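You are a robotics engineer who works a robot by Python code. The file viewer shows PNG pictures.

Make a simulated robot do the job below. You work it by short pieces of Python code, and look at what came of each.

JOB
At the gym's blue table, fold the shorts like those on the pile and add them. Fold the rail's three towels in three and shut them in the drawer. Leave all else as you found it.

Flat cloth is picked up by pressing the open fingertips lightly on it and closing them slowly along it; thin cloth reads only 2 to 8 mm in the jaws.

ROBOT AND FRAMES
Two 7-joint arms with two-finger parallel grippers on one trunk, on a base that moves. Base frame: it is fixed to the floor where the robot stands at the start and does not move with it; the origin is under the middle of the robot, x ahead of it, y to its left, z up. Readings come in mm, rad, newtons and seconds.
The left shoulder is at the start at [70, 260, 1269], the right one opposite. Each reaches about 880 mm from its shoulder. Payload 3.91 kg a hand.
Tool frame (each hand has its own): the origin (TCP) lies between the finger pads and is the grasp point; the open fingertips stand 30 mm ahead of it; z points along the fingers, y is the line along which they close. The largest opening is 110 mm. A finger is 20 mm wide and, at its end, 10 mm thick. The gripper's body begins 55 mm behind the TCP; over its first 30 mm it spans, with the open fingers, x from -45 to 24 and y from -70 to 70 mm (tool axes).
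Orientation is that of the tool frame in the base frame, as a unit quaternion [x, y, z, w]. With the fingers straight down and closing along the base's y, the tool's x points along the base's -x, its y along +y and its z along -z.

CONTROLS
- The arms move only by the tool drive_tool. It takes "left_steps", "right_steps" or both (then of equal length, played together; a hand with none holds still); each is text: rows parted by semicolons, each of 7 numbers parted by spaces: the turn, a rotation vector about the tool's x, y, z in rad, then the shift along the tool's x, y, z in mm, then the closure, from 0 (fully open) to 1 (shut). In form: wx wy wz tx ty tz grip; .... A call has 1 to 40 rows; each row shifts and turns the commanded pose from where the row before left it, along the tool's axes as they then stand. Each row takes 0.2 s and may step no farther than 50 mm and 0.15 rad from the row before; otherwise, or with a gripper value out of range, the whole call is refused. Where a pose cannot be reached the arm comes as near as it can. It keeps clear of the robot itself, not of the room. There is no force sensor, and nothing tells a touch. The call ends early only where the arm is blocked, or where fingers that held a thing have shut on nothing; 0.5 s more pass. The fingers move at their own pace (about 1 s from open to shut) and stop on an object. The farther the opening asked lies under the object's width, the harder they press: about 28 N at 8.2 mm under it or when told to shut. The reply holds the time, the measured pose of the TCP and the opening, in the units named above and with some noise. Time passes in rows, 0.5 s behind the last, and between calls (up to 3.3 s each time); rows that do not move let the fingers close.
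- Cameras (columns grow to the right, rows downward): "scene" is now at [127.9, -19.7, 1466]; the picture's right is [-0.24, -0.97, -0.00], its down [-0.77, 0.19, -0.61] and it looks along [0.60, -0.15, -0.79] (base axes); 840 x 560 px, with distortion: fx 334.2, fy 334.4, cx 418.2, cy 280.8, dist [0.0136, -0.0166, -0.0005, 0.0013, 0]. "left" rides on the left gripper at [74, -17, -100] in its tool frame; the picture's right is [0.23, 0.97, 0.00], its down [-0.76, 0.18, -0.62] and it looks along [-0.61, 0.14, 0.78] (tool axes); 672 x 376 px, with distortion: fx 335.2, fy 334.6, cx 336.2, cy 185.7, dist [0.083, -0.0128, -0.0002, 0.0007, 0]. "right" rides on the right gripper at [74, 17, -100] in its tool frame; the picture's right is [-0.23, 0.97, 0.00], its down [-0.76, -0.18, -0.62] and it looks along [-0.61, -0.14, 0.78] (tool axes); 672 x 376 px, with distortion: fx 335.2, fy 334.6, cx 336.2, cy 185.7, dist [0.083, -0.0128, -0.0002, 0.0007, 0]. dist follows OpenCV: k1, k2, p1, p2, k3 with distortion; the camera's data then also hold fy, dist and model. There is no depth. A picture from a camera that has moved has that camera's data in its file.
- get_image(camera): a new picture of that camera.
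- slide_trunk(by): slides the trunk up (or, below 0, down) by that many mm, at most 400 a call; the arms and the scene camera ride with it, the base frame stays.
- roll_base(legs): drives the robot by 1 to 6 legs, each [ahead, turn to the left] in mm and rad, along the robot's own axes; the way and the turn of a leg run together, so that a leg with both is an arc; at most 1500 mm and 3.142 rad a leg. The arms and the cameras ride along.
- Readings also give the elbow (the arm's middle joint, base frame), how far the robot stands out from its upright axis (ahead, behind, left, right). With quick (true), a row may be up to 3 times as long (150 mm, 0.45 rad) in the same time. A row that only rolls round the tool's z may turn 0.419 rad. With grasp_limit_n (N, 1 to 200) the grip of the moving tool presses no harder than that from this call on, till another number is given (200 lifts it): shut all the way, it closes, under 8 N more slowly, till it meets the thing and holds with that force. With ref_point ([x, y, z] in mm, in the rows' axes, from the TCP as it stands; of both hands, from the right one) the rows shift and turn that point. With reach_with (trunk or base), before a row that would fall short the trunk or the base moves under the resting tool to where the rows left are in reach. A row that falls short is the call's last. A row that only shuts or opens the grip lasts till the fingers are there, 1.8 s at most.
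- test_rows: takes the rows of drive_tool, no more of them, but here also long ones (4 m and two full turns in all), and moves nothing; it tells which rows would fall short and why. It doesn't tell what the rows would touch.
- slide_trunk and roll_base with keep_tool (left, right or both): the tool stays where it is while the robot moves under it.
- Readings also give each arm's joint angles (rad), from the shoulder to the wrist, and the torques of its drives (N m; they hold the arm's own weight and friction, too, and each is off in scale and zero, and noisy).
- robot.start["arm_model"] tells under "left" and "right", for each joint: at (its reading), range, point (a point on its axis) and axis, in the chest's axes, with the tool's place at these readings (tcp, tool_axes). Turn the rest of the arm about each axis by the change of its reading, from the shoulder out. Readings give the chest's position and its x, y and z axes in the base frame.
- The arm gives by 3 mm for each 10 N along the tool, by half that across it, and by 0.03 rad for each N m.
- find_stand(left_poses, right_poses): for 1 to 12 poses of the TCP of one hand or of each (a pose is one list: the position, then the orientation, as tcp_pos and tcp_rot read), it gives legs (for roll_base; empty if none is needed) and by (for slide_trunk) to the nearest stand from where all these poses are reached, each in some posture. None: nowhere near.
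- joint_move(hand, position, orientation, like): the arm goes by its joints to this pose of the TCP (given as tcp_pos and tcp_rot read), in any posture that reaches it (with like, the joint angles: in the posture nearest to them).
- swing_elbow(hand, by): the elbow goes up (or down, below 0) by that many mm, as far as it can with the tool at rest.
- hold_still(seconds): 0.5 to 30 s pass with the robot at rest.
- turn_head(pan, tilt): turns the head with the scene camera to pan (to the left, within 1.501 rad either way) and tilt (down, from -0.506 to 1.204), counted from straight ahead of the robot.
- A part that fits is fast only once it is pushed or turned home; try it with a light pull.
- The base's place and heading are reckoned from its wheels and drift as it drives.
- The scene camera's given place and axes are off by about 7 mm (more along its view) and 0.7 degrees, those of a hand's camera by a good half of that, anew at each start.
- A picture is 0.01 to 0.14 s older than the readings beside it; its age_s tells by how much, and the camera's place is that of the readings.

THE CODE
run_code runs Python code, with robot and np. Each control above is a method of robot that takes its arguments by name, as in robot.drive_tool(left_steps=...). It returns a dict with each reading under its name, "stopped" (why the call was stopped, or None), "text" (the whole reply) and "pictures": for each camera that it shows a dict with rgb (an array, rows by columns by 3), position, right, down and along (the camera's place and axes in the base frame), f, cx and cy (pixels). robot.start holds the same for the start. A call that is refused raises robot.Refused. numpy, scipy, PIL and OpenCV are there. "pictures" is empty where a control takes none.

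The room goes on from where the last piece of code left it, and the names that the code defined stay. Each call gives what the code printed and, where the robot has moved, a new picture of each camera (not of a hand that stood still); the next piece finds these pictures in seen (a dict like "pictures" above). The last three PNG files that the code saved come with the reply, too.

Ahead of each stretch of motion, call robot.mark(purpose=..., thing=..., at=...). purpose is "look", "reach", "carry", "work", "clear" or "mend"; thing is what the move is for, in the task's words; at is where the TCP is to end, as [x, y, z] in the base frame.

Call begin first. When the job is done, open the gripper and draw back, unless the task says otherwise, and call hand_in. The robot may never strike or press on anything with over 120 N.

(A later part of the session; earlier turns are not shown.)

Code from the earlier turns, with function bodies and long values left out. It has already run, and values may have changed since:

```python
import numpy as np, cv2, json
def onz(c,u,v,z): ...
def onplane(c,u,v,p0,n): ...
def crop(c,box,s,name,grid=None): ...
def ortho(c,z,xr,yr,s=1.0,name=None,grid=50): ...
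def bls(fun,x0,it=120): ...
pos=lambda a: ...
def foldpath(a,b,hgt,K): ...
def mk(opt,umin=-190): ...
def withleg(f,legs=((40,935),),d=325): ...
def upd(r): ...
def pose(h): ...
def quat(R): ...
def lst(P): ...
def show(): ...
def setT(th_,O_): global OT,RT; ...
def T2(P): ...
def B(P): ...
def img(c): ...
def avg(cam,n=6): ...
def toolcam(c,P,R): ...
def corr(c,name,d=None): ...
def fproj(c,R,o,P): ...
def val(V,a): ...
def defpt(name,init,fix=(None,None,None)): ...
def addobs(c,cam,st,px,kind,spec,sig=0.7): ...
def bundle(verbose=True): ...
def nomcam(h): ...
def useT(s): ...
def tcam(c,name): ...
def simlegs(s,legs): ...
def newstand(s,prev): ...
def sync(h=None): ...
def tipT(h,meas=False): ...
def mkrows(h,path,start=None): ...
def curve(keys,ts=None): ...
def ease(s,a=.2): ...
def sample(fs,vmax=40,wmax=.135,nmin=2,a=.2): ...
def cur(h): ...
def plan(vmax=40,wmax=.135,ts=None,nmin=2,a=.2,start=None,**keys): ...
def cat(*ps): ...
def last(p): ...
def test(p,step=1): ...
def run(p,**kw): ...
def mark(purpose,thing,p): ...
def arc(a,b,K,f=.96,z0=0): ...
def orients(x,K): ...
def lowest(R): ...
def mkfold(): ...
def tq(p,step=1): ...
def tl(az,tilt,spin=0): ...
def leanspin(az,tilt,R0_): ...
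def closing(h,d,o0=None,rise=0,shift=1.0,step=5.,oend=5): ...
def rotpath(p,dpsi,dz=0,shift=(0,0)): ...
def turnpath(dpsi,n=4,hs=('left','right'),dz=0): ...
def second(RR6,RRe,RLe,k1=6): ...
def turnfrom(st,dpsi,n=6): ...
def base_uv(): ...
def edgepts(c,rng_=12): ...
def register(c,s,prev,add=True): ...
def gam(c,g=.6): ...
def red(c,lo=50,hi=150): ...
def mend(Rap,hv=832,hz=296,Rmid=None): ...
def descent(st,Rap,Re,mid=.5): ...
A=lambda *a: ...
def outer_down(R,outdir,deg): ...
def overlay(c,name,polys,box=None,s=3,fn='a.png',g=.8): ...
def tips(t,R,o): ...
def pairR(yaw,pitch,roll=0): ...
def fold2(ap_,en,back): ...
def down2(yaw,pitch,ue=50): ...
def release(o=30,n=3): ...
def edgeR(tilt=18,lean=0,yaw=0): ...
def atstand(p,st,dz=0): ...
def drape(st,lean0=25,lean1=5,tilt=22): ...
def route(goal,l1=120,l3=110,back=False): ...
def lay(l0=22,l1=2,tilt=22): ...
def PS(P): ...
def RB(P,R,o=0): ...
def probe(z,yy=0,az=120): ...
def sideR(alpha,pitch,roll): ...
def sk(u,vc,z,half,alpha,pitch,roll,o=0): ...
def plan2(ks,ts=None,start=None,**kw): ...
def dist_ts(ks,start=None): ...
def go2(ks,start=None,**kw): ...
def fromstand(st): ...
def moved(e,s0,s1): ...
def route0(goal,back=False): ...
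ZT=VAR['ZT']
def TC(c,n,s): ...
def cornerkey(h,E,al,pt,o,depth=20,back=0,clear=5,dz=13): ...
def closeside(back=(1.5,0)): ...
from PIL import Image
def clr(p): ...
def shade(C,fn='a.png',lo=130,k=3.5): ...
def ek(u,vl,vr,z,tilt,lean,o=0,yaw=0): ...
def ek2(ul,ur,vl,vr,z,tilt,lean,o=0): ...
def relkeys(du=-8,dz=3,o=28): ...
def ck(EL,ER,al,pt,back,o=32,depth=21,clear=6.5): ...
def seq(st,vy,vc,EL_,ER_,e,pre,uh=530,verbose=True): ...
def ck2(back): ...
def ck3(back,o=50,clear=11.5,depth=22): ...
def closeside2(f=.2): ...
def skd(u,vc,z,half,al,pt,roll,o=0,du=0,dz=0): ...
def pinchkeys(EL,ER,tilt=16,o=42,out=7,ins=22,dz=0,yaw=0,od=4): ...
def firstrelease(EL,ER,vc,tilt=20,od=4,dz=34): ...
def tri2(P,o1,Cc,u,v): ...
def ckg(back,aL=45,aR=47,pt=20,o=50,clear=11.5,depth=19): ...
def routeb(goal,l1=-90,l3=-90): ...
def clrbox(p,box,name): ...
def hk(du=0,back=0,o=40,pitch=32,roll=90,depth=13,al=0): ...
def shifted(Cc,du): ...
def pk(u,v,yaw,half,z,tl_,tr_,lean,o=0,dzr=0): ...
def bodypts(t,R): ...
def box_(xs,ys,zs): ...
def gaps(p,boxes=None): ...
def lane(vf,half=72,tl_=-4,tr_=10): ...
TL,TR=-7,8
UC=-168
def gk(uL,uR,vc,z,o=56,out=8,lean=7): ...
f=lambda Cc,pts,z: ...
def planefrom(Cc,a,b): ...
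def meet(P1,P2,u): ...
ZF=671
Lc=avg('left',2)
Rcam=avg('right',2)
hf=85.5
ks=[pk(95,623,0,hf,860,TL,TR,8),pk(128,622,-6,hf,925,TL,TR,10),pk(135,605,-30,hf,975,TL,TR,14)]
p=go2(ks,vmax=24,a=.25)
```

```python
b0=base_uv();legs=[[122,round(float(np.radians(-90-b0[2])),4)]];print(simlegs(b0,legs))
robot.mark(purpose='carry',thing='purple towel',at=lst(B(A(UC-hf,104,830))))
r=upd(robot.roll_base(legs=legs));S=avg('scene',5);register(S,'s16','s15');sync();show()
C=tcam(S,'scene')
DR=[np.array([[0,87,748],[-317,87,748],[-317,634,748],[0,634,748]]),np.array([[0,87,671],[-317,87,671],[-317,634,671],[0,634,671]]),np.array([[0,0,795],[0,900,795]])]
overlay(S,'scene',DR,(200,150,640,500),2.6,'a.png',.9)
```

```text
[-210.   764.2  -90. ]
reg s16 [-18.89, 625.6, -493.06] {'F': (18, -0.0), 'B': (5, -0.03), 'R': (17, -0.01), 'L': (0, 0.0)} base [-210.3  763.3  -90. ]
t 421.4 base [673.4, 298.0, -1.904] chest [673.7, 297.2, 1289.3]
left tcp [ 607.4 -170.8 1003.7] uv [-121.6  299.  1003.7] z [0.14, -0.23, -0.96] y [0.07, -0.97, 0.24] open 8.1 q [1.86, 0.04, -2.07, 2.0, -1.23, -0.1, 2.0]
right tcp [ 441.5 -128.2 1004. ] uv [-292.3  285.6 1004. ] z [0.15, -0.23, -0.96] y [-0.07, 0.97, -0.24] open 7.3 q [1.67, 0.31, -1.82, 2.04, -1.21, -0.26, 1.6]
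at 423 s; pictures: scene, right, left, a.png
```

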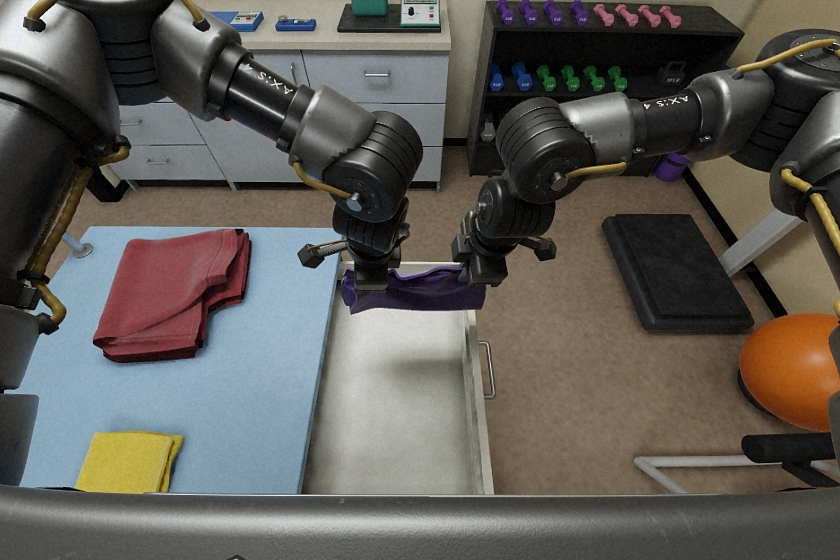

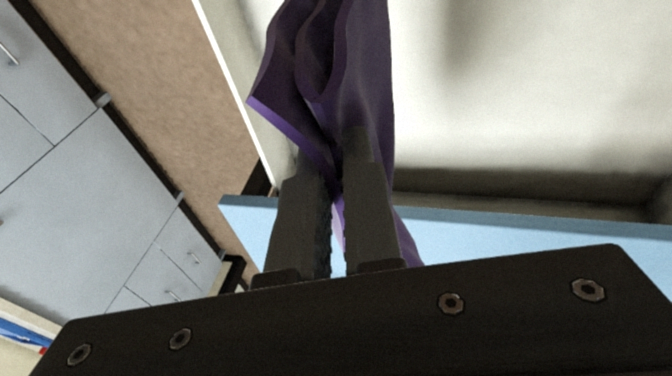

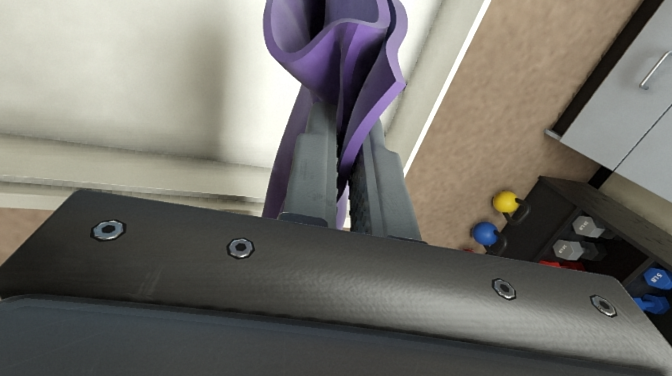

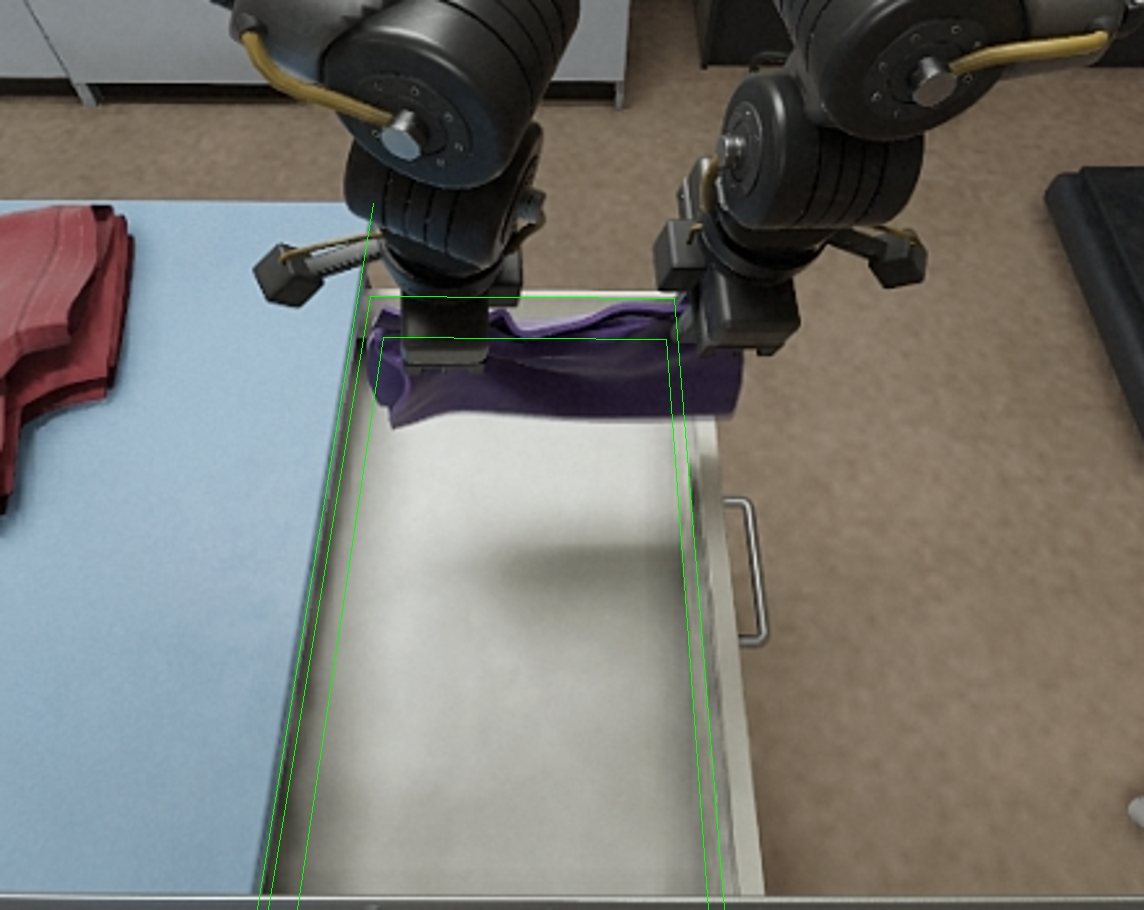

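```python
print(cur('left')[0],cur('right')[0])
for v in(275,285,295): print(v,[onplane(C,x,y,A(0,v,0),A(0,1,0)).round().tolist() for x,y in((345,305),(380,308),(430,311),(482,309))])
def lay(vf,hf,L=122,uc=UC):
    zt=ZF+2+L
    return [pk(uc,vf+16,-90,hf,zt+75,TL,TR,16),pk(uc,vf+10,-90,hf,zt+2,TL,TR,16),pk(uc,vf+42,-90,hf,zt-20,TL,TR,16),pk(uc,vf+108,-90,hf,712,TL,TR,15)]
p=go2(lay(94,hf),vmax=24,a=.2);print(len(p['left']),tq(p),gaps(p))
```

```text
[-117.4  292.1  974.8] [-287.7  278.7  975.2]
275 [[-50.0, 275.0, 848.0], [-124.0, 275.0, 836.0], [-234.0, 275.0, 824.0], [-347.0, 275.0, 835.0]]
285 [[-55.0, 285.0, 866.0], [-127.0, 285.0, 854.0], [-233.0, 285.0, 842.0], [-343.0, 285.0, 853.0]]
295 [[-59.0, 295.0, 883.0], [-129.0, 295.0, 872.0], [-232.0, 295.0, 860.0], [-339.0, 295.0, 870.0]]
27 ok /27 {'l-table': 22, 'r-panel': 32, 'r-fwall': 37}
at 423 s; pictures: scene
```

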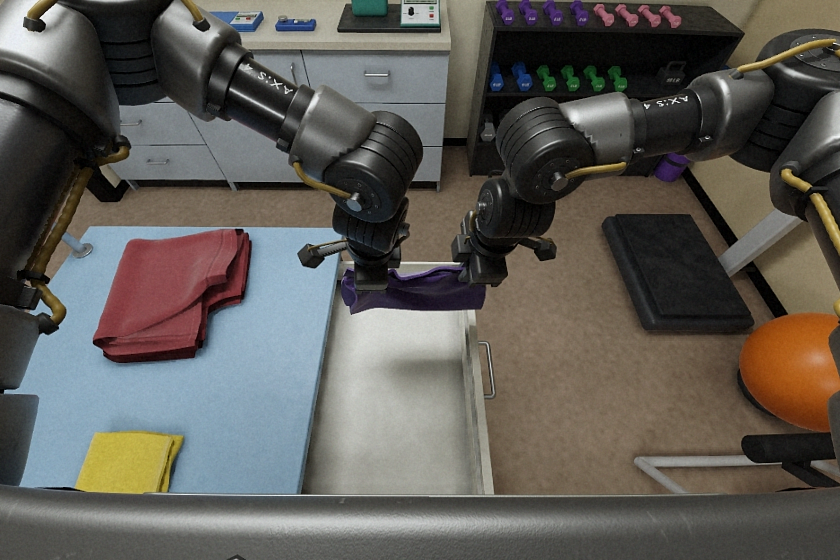

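```python
UC=-164
p=go2(lay(95,hf,122,UC),vmax=24,a=.2);print(tq(p),gaps(p))
mark('carry','purple towel',p);run(p)
S=avg('scene',5);C=tcam(S,'scene');crop(gam(S,.7),(310,220,520,360),5,'a.png',20);ortho(C,ZF+18,(-380,60),(30,420),2.2,'b.png')
```

```text
ok /27 {'l-table': 22, 'r-panel': 32, 'r-fwall': 40}
left tip [-78.  203.5 711.8] err [ 0.5  0.5 -0.2] rot err 0.004 open 8.1 q [1.25, 0.07, -2.18, 1.18, -0.88, -0.36, 1.2] elbow [  53.   340.6 1152. ]
right tip [-249.4  203.8  712.2] err [0.1 0.8 0.2] rot err 0.005 open 7.3 q [1.17, 0.08, -2.02, 1.16, -0.71, -0.34, 1.02] elbow [-473.3  349.7 1130. ]
rows 27 t 428.4 chest z 1289.9
at 428 s; pictures: scene, right, left, a.png, b.png
```

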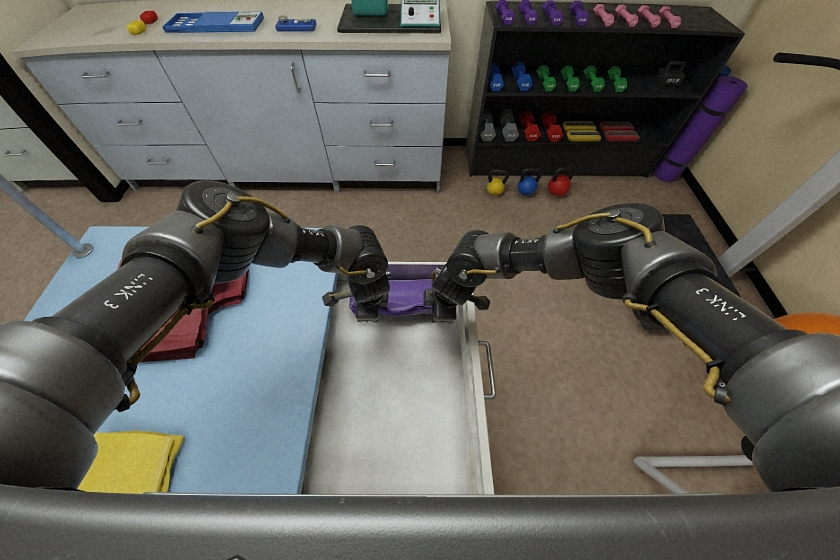

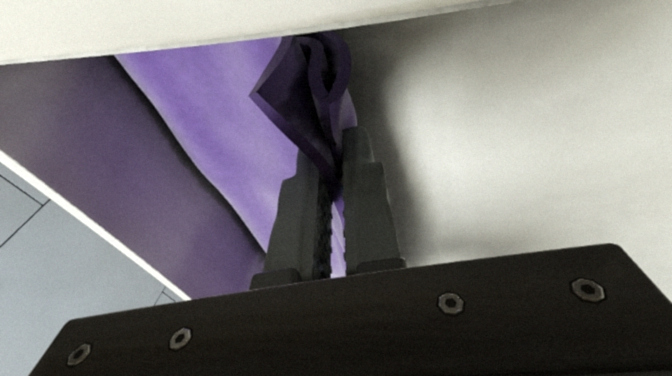

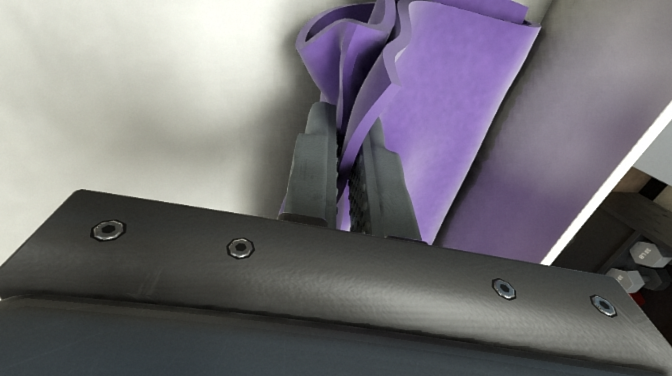

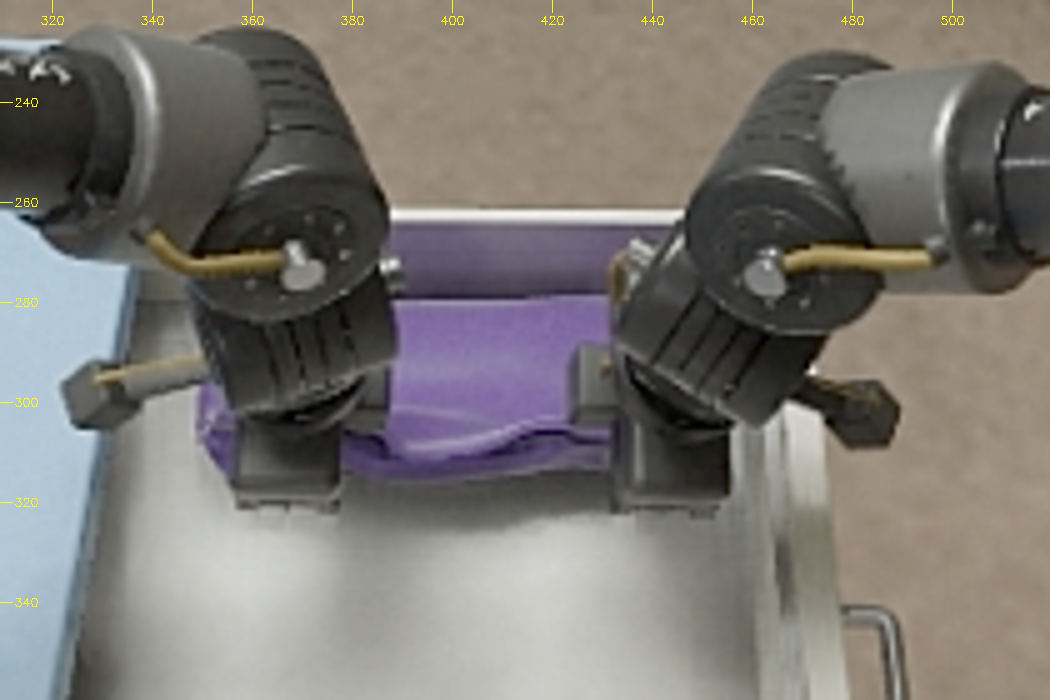

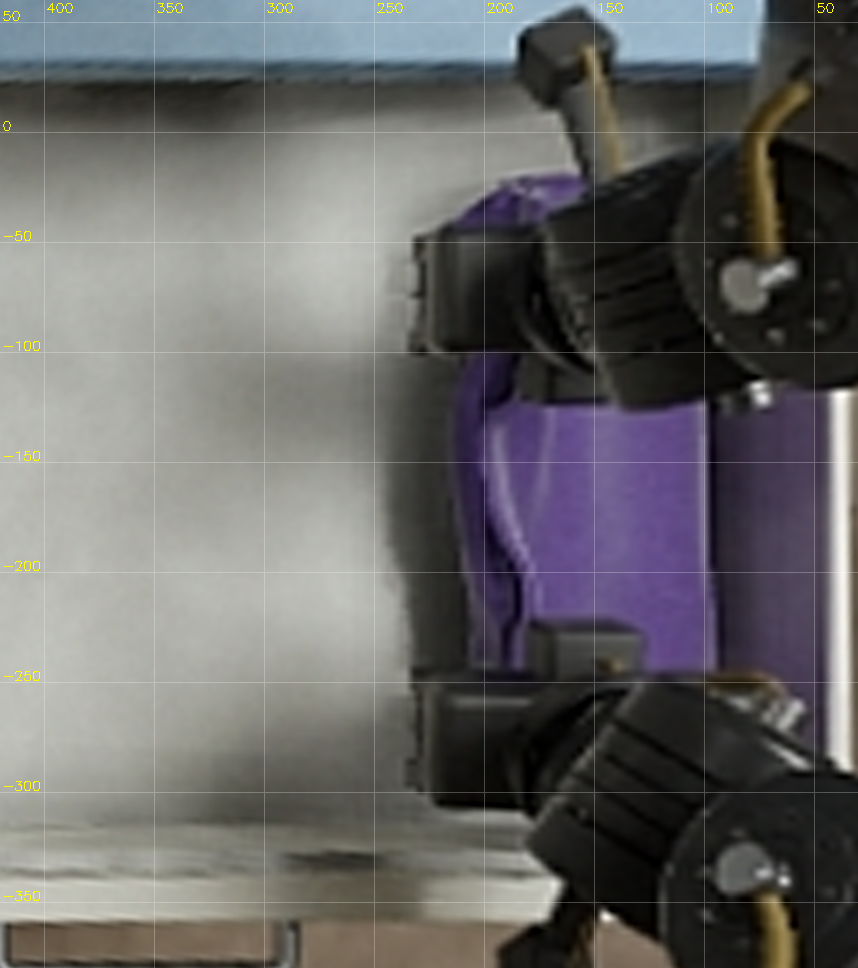

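```python
def letgo(v0,hf,z=706,uc=None):
    uc=UC if uc is None else uc
    ks=[pk(uc,v0+6,-90,hf,z+3,TL,TR,15),pk(uc,v0+12,-90,hf,z,TL,TR,15),pk(uc,v0+17,-90,hf,z,TL,TR,15,18),pk(uc,v0+25,-90,hf,z,TL,TR,15,30),pk(uc,v0+34,-90,hf,z+1,TL,TR,15,42),pk(uc,v0+45,-90,hf,z+3,TL,TR,15,50),pk(uc,v0+57,-90,hf,z+8,TL,TR,15,54)]
    return {'left':[k[0] for k in ks],'right':[k[1] for k in ks]}
p=letgo(203,hf);print(tq(p),gaps(p))
mark('clear','purple towel',p);run(p)
S=avg('scene',5);C=tcam(S,'scene');crop(gam(S,.7),(310,240,520,380),5,'a.png',20)
```

```text
ok /7 {'l-table': 16, 'r-panel': 26, 'r-fwall': 37}
left tip [-77.6 259.9 714.5] err [ 0.9 -0.1  0.5] rot err 0.002 open 54.5 q [1.23, 0.12, -2.16, 1.41, -0.96, -0.52, 1.34] elbow [  71.3  342.7 1149. ]
right tip [-249.9  260.6  714.9] err [-0.4  0.6  0.9] rot err 0.005 open 53.6 q [1.16, 0.14, -2.04, 1.39, -0.75, -0.51, 1.14] elbow [-493.2  352.3 1127. ]
rows 7 t 430.3 chest z 1290.1
at 430 s; pictures: scene, right, left, a.png
```

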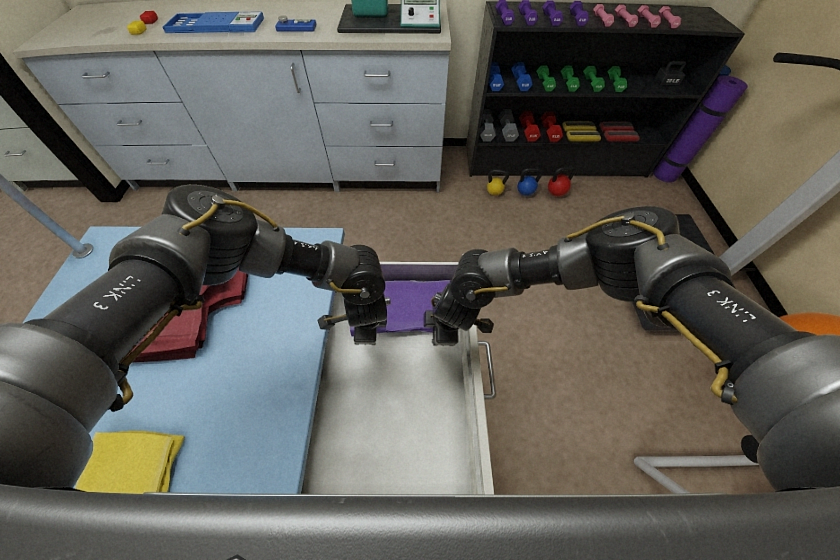

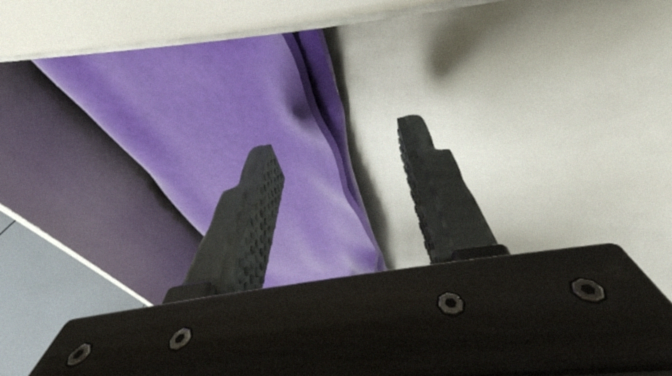

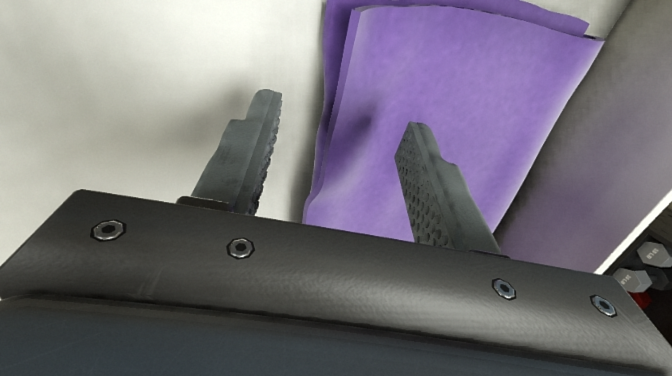

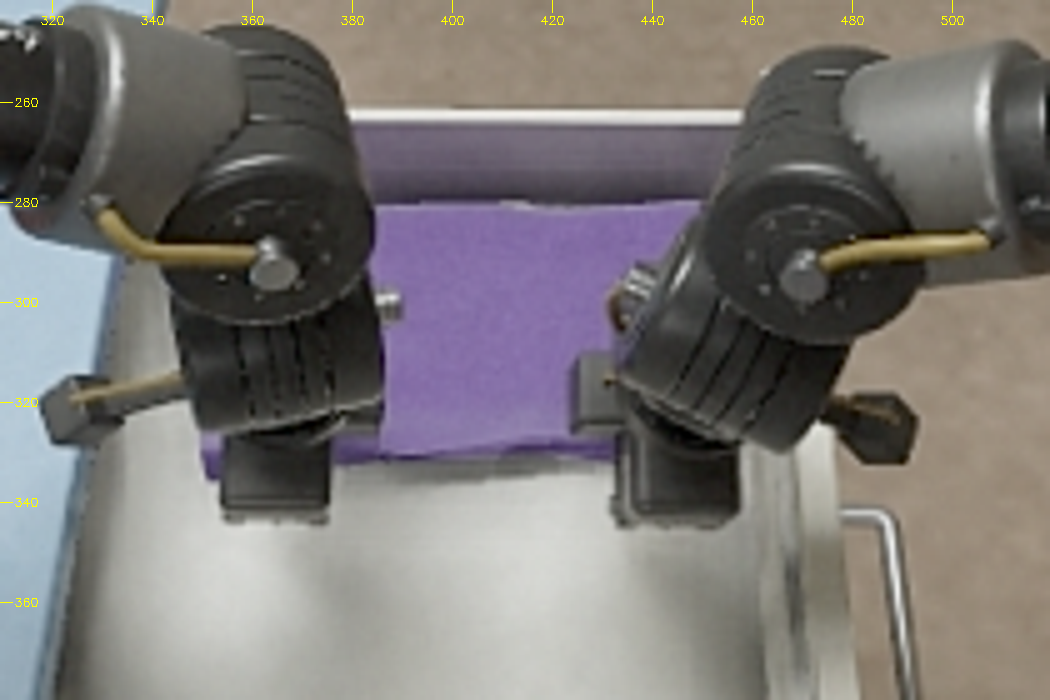

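```python
b0=base_uv();st=(b0[0],b0[1],-12)
hy=gk(220,221,666,885);tgt=moved({'left':hy[0],'right':hy[1]},st,b0)
p=go2([pk(UC-8,278,-89,hf,800,TL,TR,13,56),(tgt['left'],tgt['right'])],a=.25);print(tq(p),gaps(p))
q=go2([gk(220,221,666,807)],start={'left':hy[0],'right':hy[1]});print(tq(cat(p,atstand(q,st))))
mark('reach','yellow towel',p);run(p)
S=avg('scene',5);C=tcam(S,'scene');ortho(C,ZF+18,(-380,60),(30,420),2.2,'b.png')
```

```text
ok /7 {'l-table': 35}
ok /9
left tip [-125.2  322.5  885. ] err [ 0.4  0.4 -0. ] rot err 0.003 open 54.5 q [1.62, 0.02, -2.08, 1.85, -1.24, -0.15, 2.03] elbow [  32.   315.4 1292. ]
right tip [-297.6  285.4  885.6] err [0.  1.  0.6] rot err 0.005 open 56.6 q [1.5, 0.33, -1.89, 1.85, -1.09, -0.23, 1.25] elbow [-565.5  328.7 1253. ]
rows 7 t 432.2 chest z 1289.7
at 432 s; pictures: scene, right, left, b.png
```

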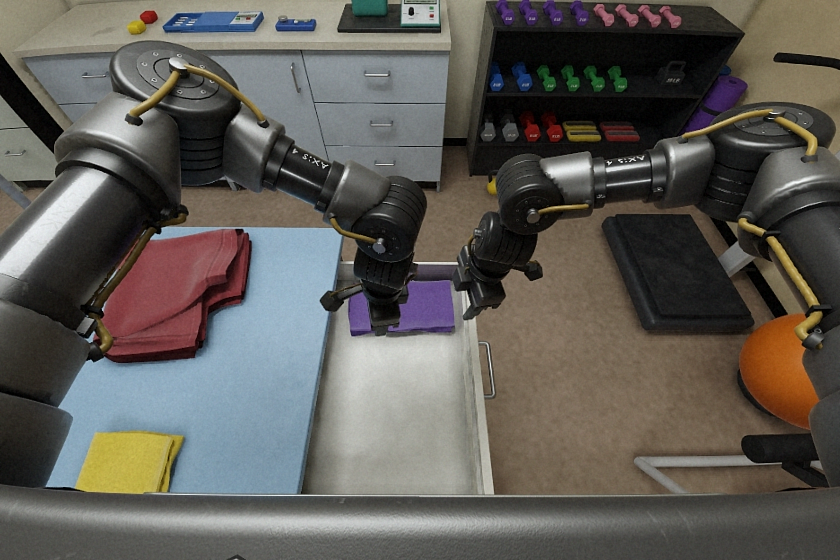

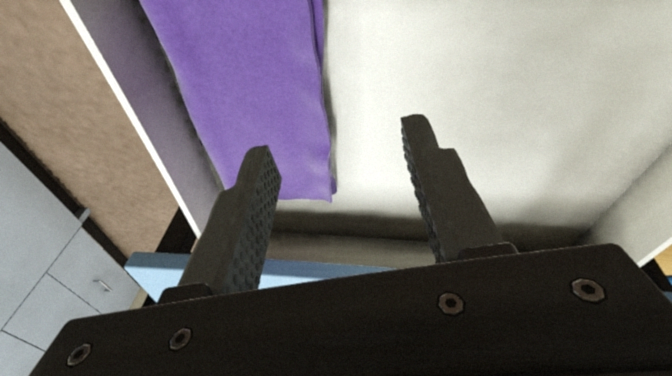

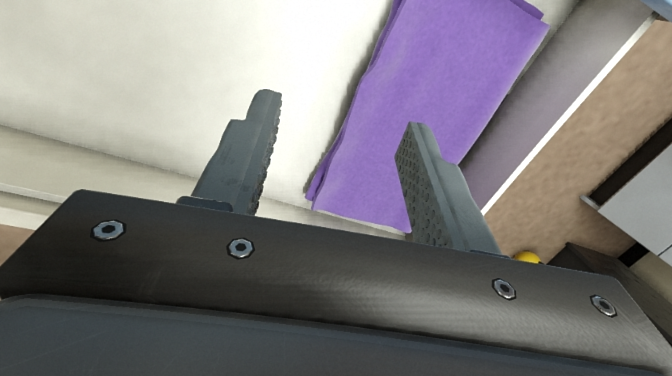

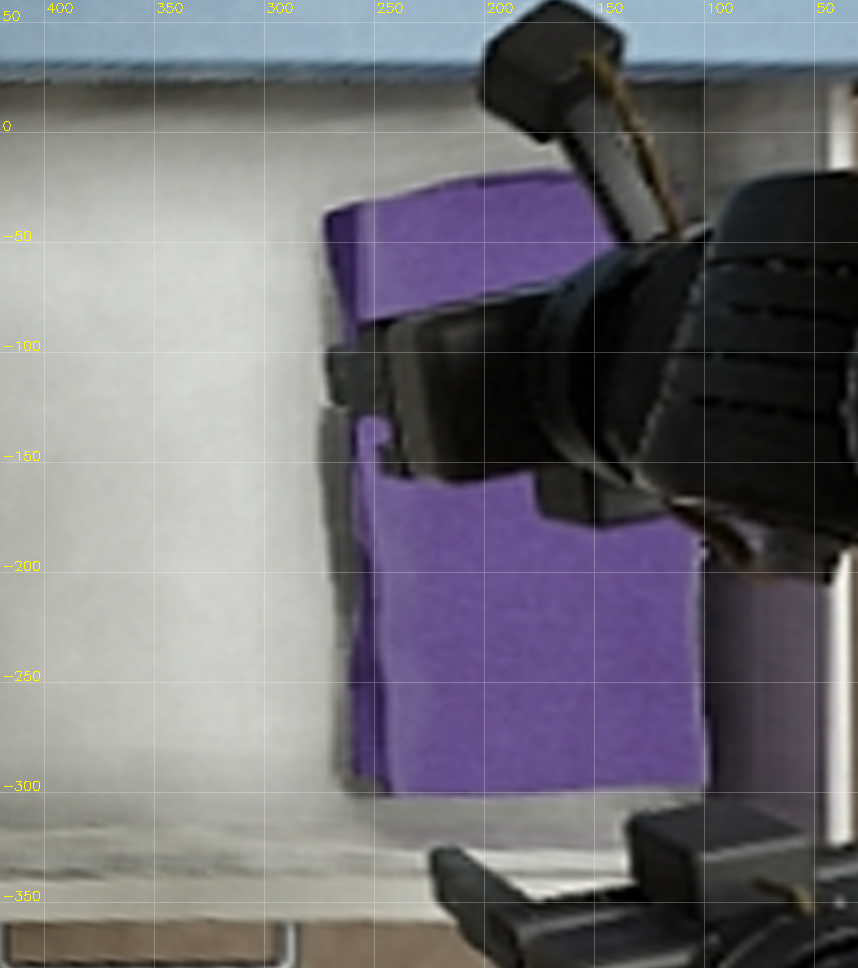

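```python
b0=base_uv();legs=[[-25,0.05],[-100,round(float(np.radians(-22-b0[2])-.05),4)]];st=simlegs(b0,legs);print(st)
e=fromstand(st);q=go2([gk(220,221,666,850),gk(220,221,666,807)],start=e);print(tq(atstand(q,st)))
robot.mark(purpose='reach',thing='yellow towel',at=lst(B(A(240,578,840))))
r=upd(robot.roll_base(legs=legs));S=avg('scene',5);register(S,'s17','s16');sync();show()
C=tcam(S,'scene');ortho(C,ZT+18,(130,450),(450,900),2.2,'b.png')
```

```text
[-265.4  865.8  -22. ]
ok /7
reg s17 [-20.02, 608.72, -494.18] {'F': (38, -0.22), 'B': (26, 0.24), 'R': (12, -0.01), 'L': (22, -0.0)} base [-265.4  868.3  -22.6]
t 436.2 base [657.2, 411.3, -0.742] chest [656.7, 412.5, 1289.7]
left tcp [1033.3  174.3  915.1] uv [170.  773.5 915.1] z [0.14, 0.1, -0.99] y [0.98, -0.18, 0.12] open 54.5 q [1.62, 0.02, -2.08, 1.85, -1.24, -0.15, 2.03]
right tcp [943.4  21.5 915.2] uv [137.9 599.1 915.2] z [0.14, 0.11, -0.98] y [-0.98, 0.18, -0.12] open 56.6 q [1.5, 0.34, -1.89, 1.85, -1.09, -0.24, 1.25]
at 436 s; pictures: scene, right, left, b.png
```

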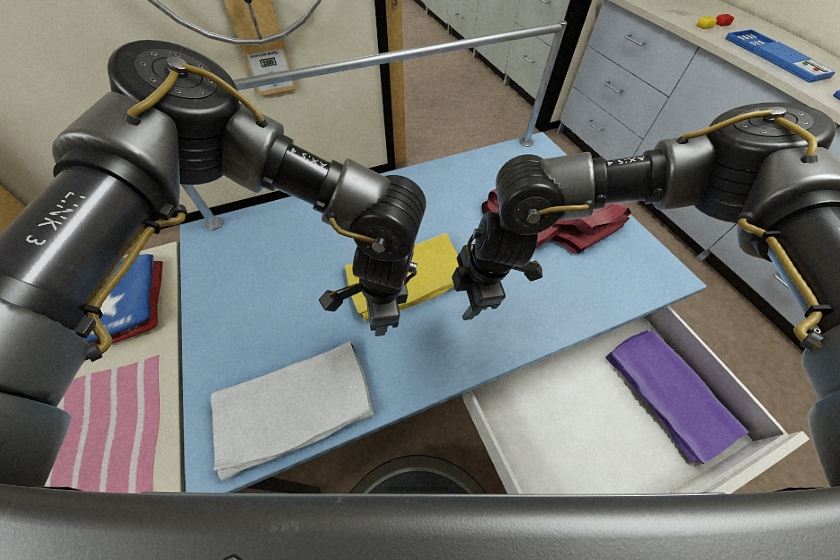

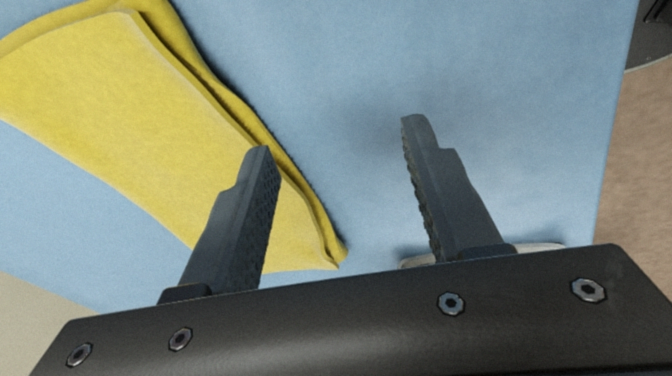

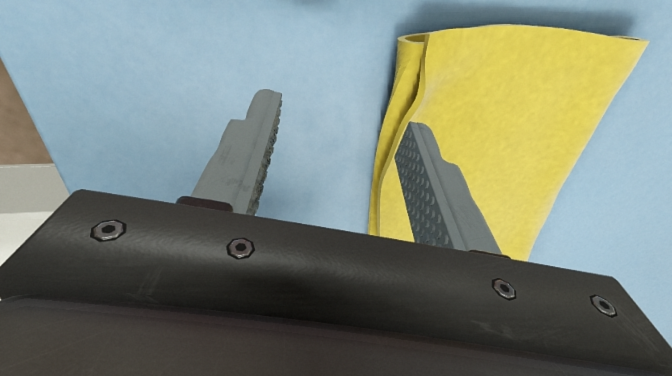

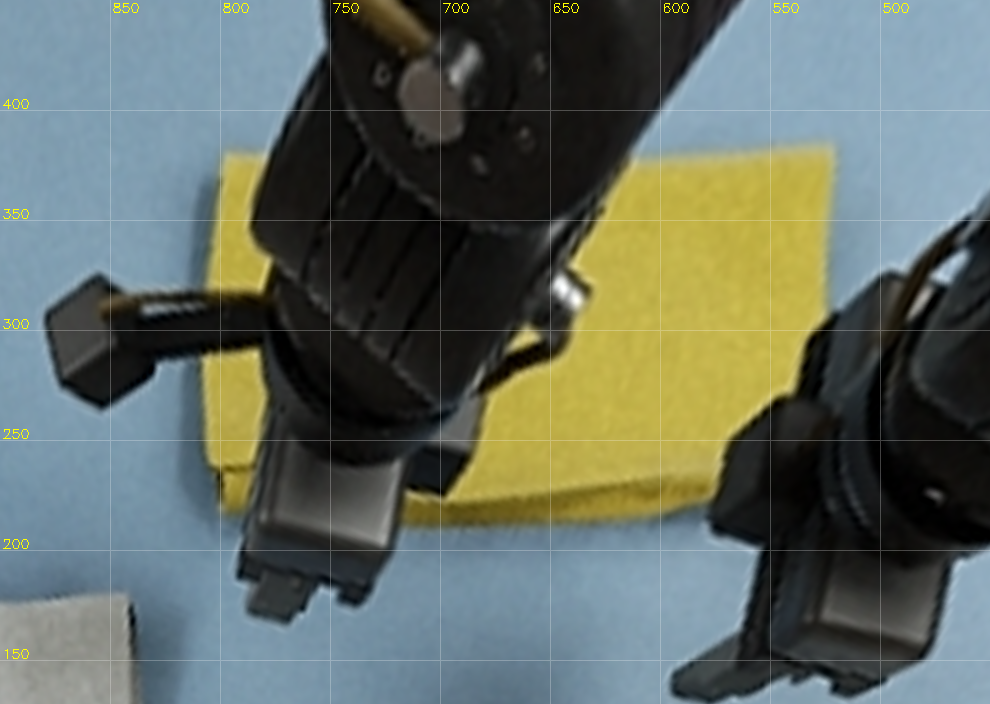

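```python
Lc=avg('left',3);Rcam=avg('right',3);CL=tcam(Lc,'left');CR=tcam(Rcam,'right')
def yedge(c,rows,x0,x1,side):
    a=c['rgb'].astype(float);m=cv2.GaussianBlur(a[...,0]-a[...,2],(0,0),.7);out=[]
    for y in rows:
        xs=np.where(m[y,x0:x1]>12)[0]+x0
        if len(xs): out.append((xs.min() if side<0 else xs.max(),y))
    return out
print('L',[onz(CL,x,y,811).round().tolist() for x,y in yedge(Lc,range(45,200,20),340,400,-1)])
print('R',[onz(CR,x,y,811).round().tolist() for x,y in yedge(Rcam,range(10,140,16),150,300,1)])
```

```text
L [[220.0, 796.0, 811.0], [221.0, 784.0, 811.0], [221.0, 772.0, 811.0], [219.0, 759.0, 811.0], [217.0, 744.0, 811.0], [216.0, 729.0, 811.0], [215.0, 713.0, 811.0], [215.0, 695.0, 811.0]]
R [[218.0, 543.0, 811.0], [220.0, 551.0, 811.0], [222.0, 559.0, 811.0], [223.0, 569.0, 811.0], [223.0, 580.0, 811.0], [220.0, 592.0, 811.0], [216.0, 606.0, 811.0], [215.0, 621.0, 811.0], [214.0, 636.0, 811.0]]
at 436 s; pictures: none, as the robot has not moved
```

```python
p=go2([gk(218,220.5,666,846),gk(218,220.5,666,807)],a=.3,vmax=22);print(tq(p))
mark('reach','yellow towel',p);run(p)
Lc=avg('left',1);Rcam=avg('right',1)
Image.fromarray(np.vstack([Lc['rgb'][0:250,150:530],Rcam['rgb'][0:250,150:530]])).resize((760,1000),Image.LANCZOS).save('b.png')
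```

```text
ok /13
left tip [238.  753.5 808.2] err [ 0.  -0.5  1.2] rot err 0.007 open 54.5 q [1.46, -0.02, -2.16, 1.4, -1.13, -0.1, 1.86] elbow [ 231.6  907.3 1232. ]
right tip [240.5 578.  808.3] err [-0.  -0.   1.3] rot err 0.009 open 56.6 q [1.39, 0.17, -1.99, 1.22, -0.9, 0.01, 0.68] elbow [  25.7  426.8 1208. ]
rows 13 t 439.1 chest z 1289.7
at 439 s; pictures: scene, right, left, b.png
```

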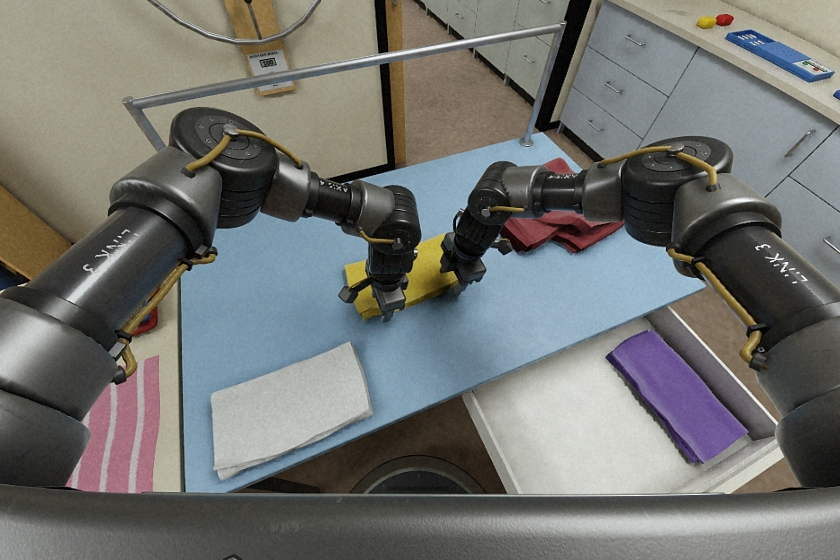

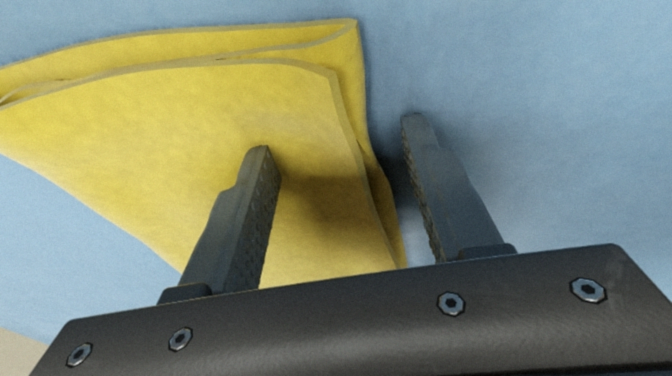

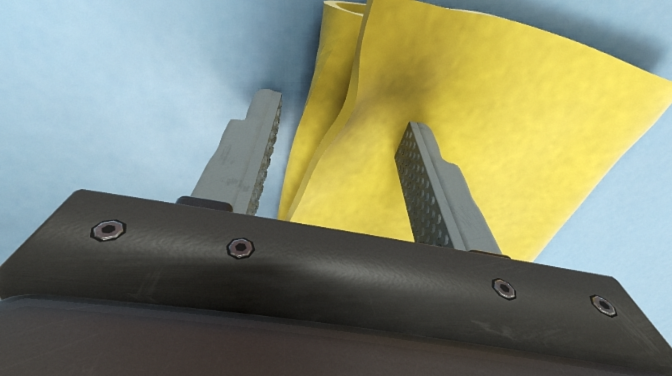

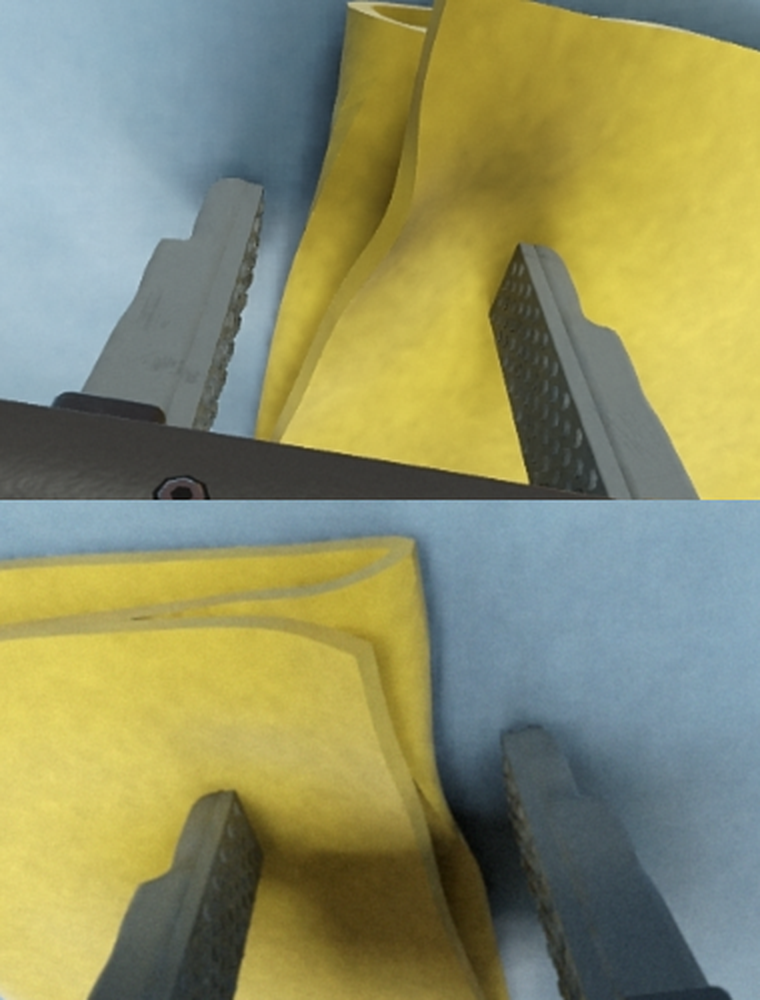

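```python
def close3():
    p={h:closing(h,(1,0,0),rise=-1.5,oend=10) for h in('left','right')}
    for h,sg in(('left',-1),('right',1)):
        n=len(p[h]);p[h]=[(t+A(0,sg*1.8*min(1,(i+1)/(n-2)),0),R,o) for i,(t,R,o) in enumerate(p[h])]
    return p
p=close3();mark('reach','yellow towel',p);run(p)
Lc=avg('left',2);Rcam=avg('right',2)
Image.fromarray(np.vstack([Lc['rgb'][0:250,150:530],Rcam['rgb'][0:250,150:530]])).resize((950,1250),Image.LANCZOS).save('a.png')
```

```text
left tip [259.6 750.7 810.9] err [-1.2 -1.5  2.6] rot err 0.009 open 7.5 q [1.47, -0.01, -2.17, 1.33, -1.11, -0.06, 1.78] elbow [ 232.8  909.9 1234. ]
right tip [262.3 580.2 811.3] err [-1.   0.4  3. ] rot err 0.007 open 8.6 q [1.39, 0.1, -1.99, 1.08, -0.91, 0.08, 0.64] elbow [  35.8  448.6 1208. ]
rows 12 t 441.6 chest z 1289.6
at 442 s; pictures: scene, right, left, a.png
```

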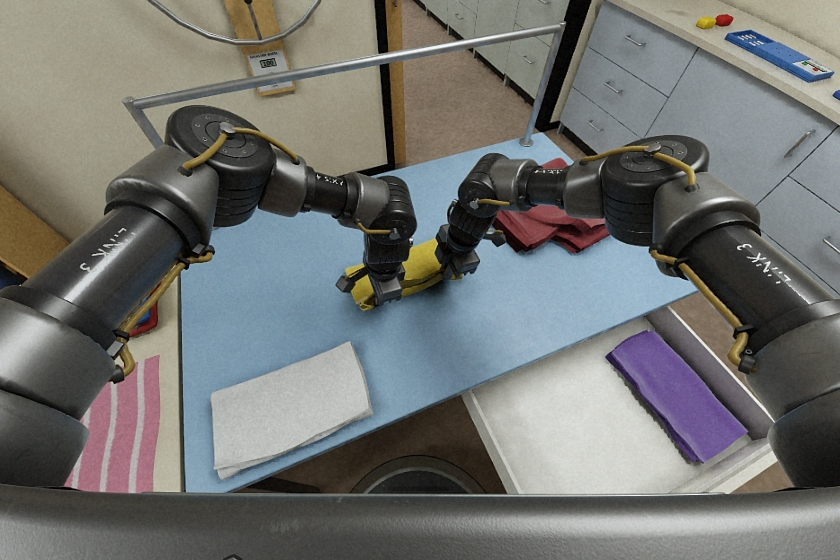

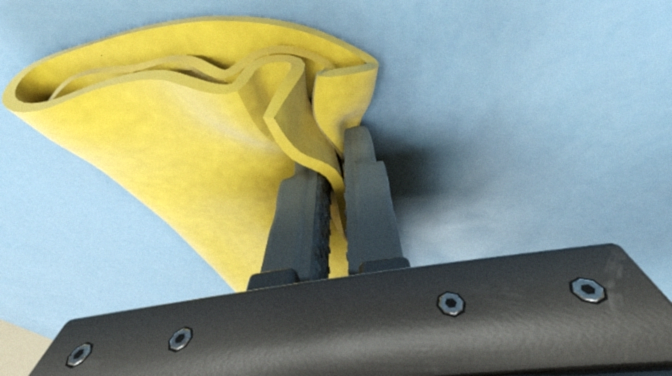

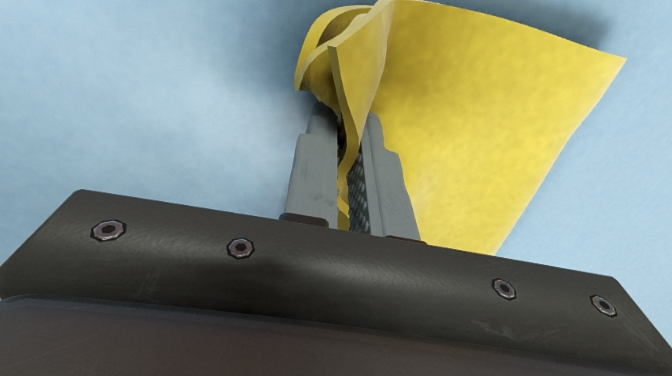

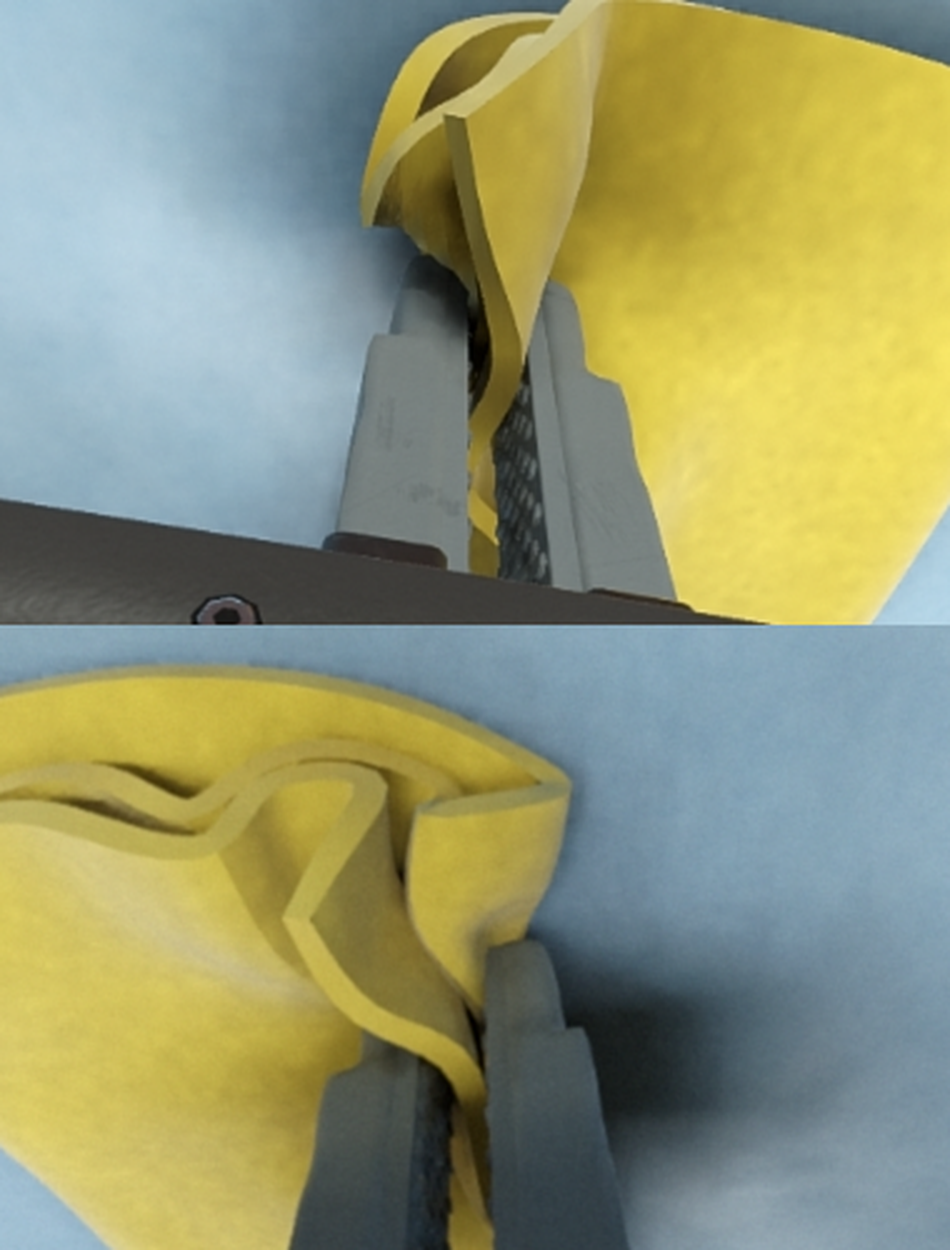

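```python
hf=85;b0=base_uv();st=(b0[0],b0[1],-84)
k=pk(UC,325,-90,hf,975,TL,TR,15);tgt=moved({'left':k[0],'right':k[1]},st,b0)
p=go2([pk(298,666,0,hf,858,TL,TR,8),pk(322,668,-5,hf,925,TL,TR,11),(tgt['left'],tgt['right'])],vmax=24,a=.25);print(tq(p),tgt['left'][0],tgt['right'][0])
q=go2(lay(266,hf,122,UC),start={'left':k[0],'right':k[1]});print(tq(cat(p,atstand(q,st)),2))
if tq(p).startswith('ok'):
    mark('carry','yellow towel',p);run(p)
    S=avg('scene',3);crop(gam(S,.8),(260,190,520,390),4,'a.png',20)
```

```text
ok /17 [299.7 772.9 975. ] [218.2 623.8 975. ]
ok /14
left tip [299.5 771.7 975.3] err [-0.2 -1.2  0.3] rot err 0.007 open 7.2 q [1.84, 0.18, -2.12, 1.78, -1.12, -0.11, 1.49] elbow [ 254.   977.2 1376. ]
right tip [218.3 623.9 975.8] err [0.1 0.1 0.8] rot err 0.002 open 7.8 q [1.66, 0.18, -1.82, 1.77, -1.21, -0.23, 1.66] elbow [  31.9  421.6 1318. ]
rows 17 t 445.5 chest z 1290.1
at 446 s; pictures: scene, right, left, a.png
```

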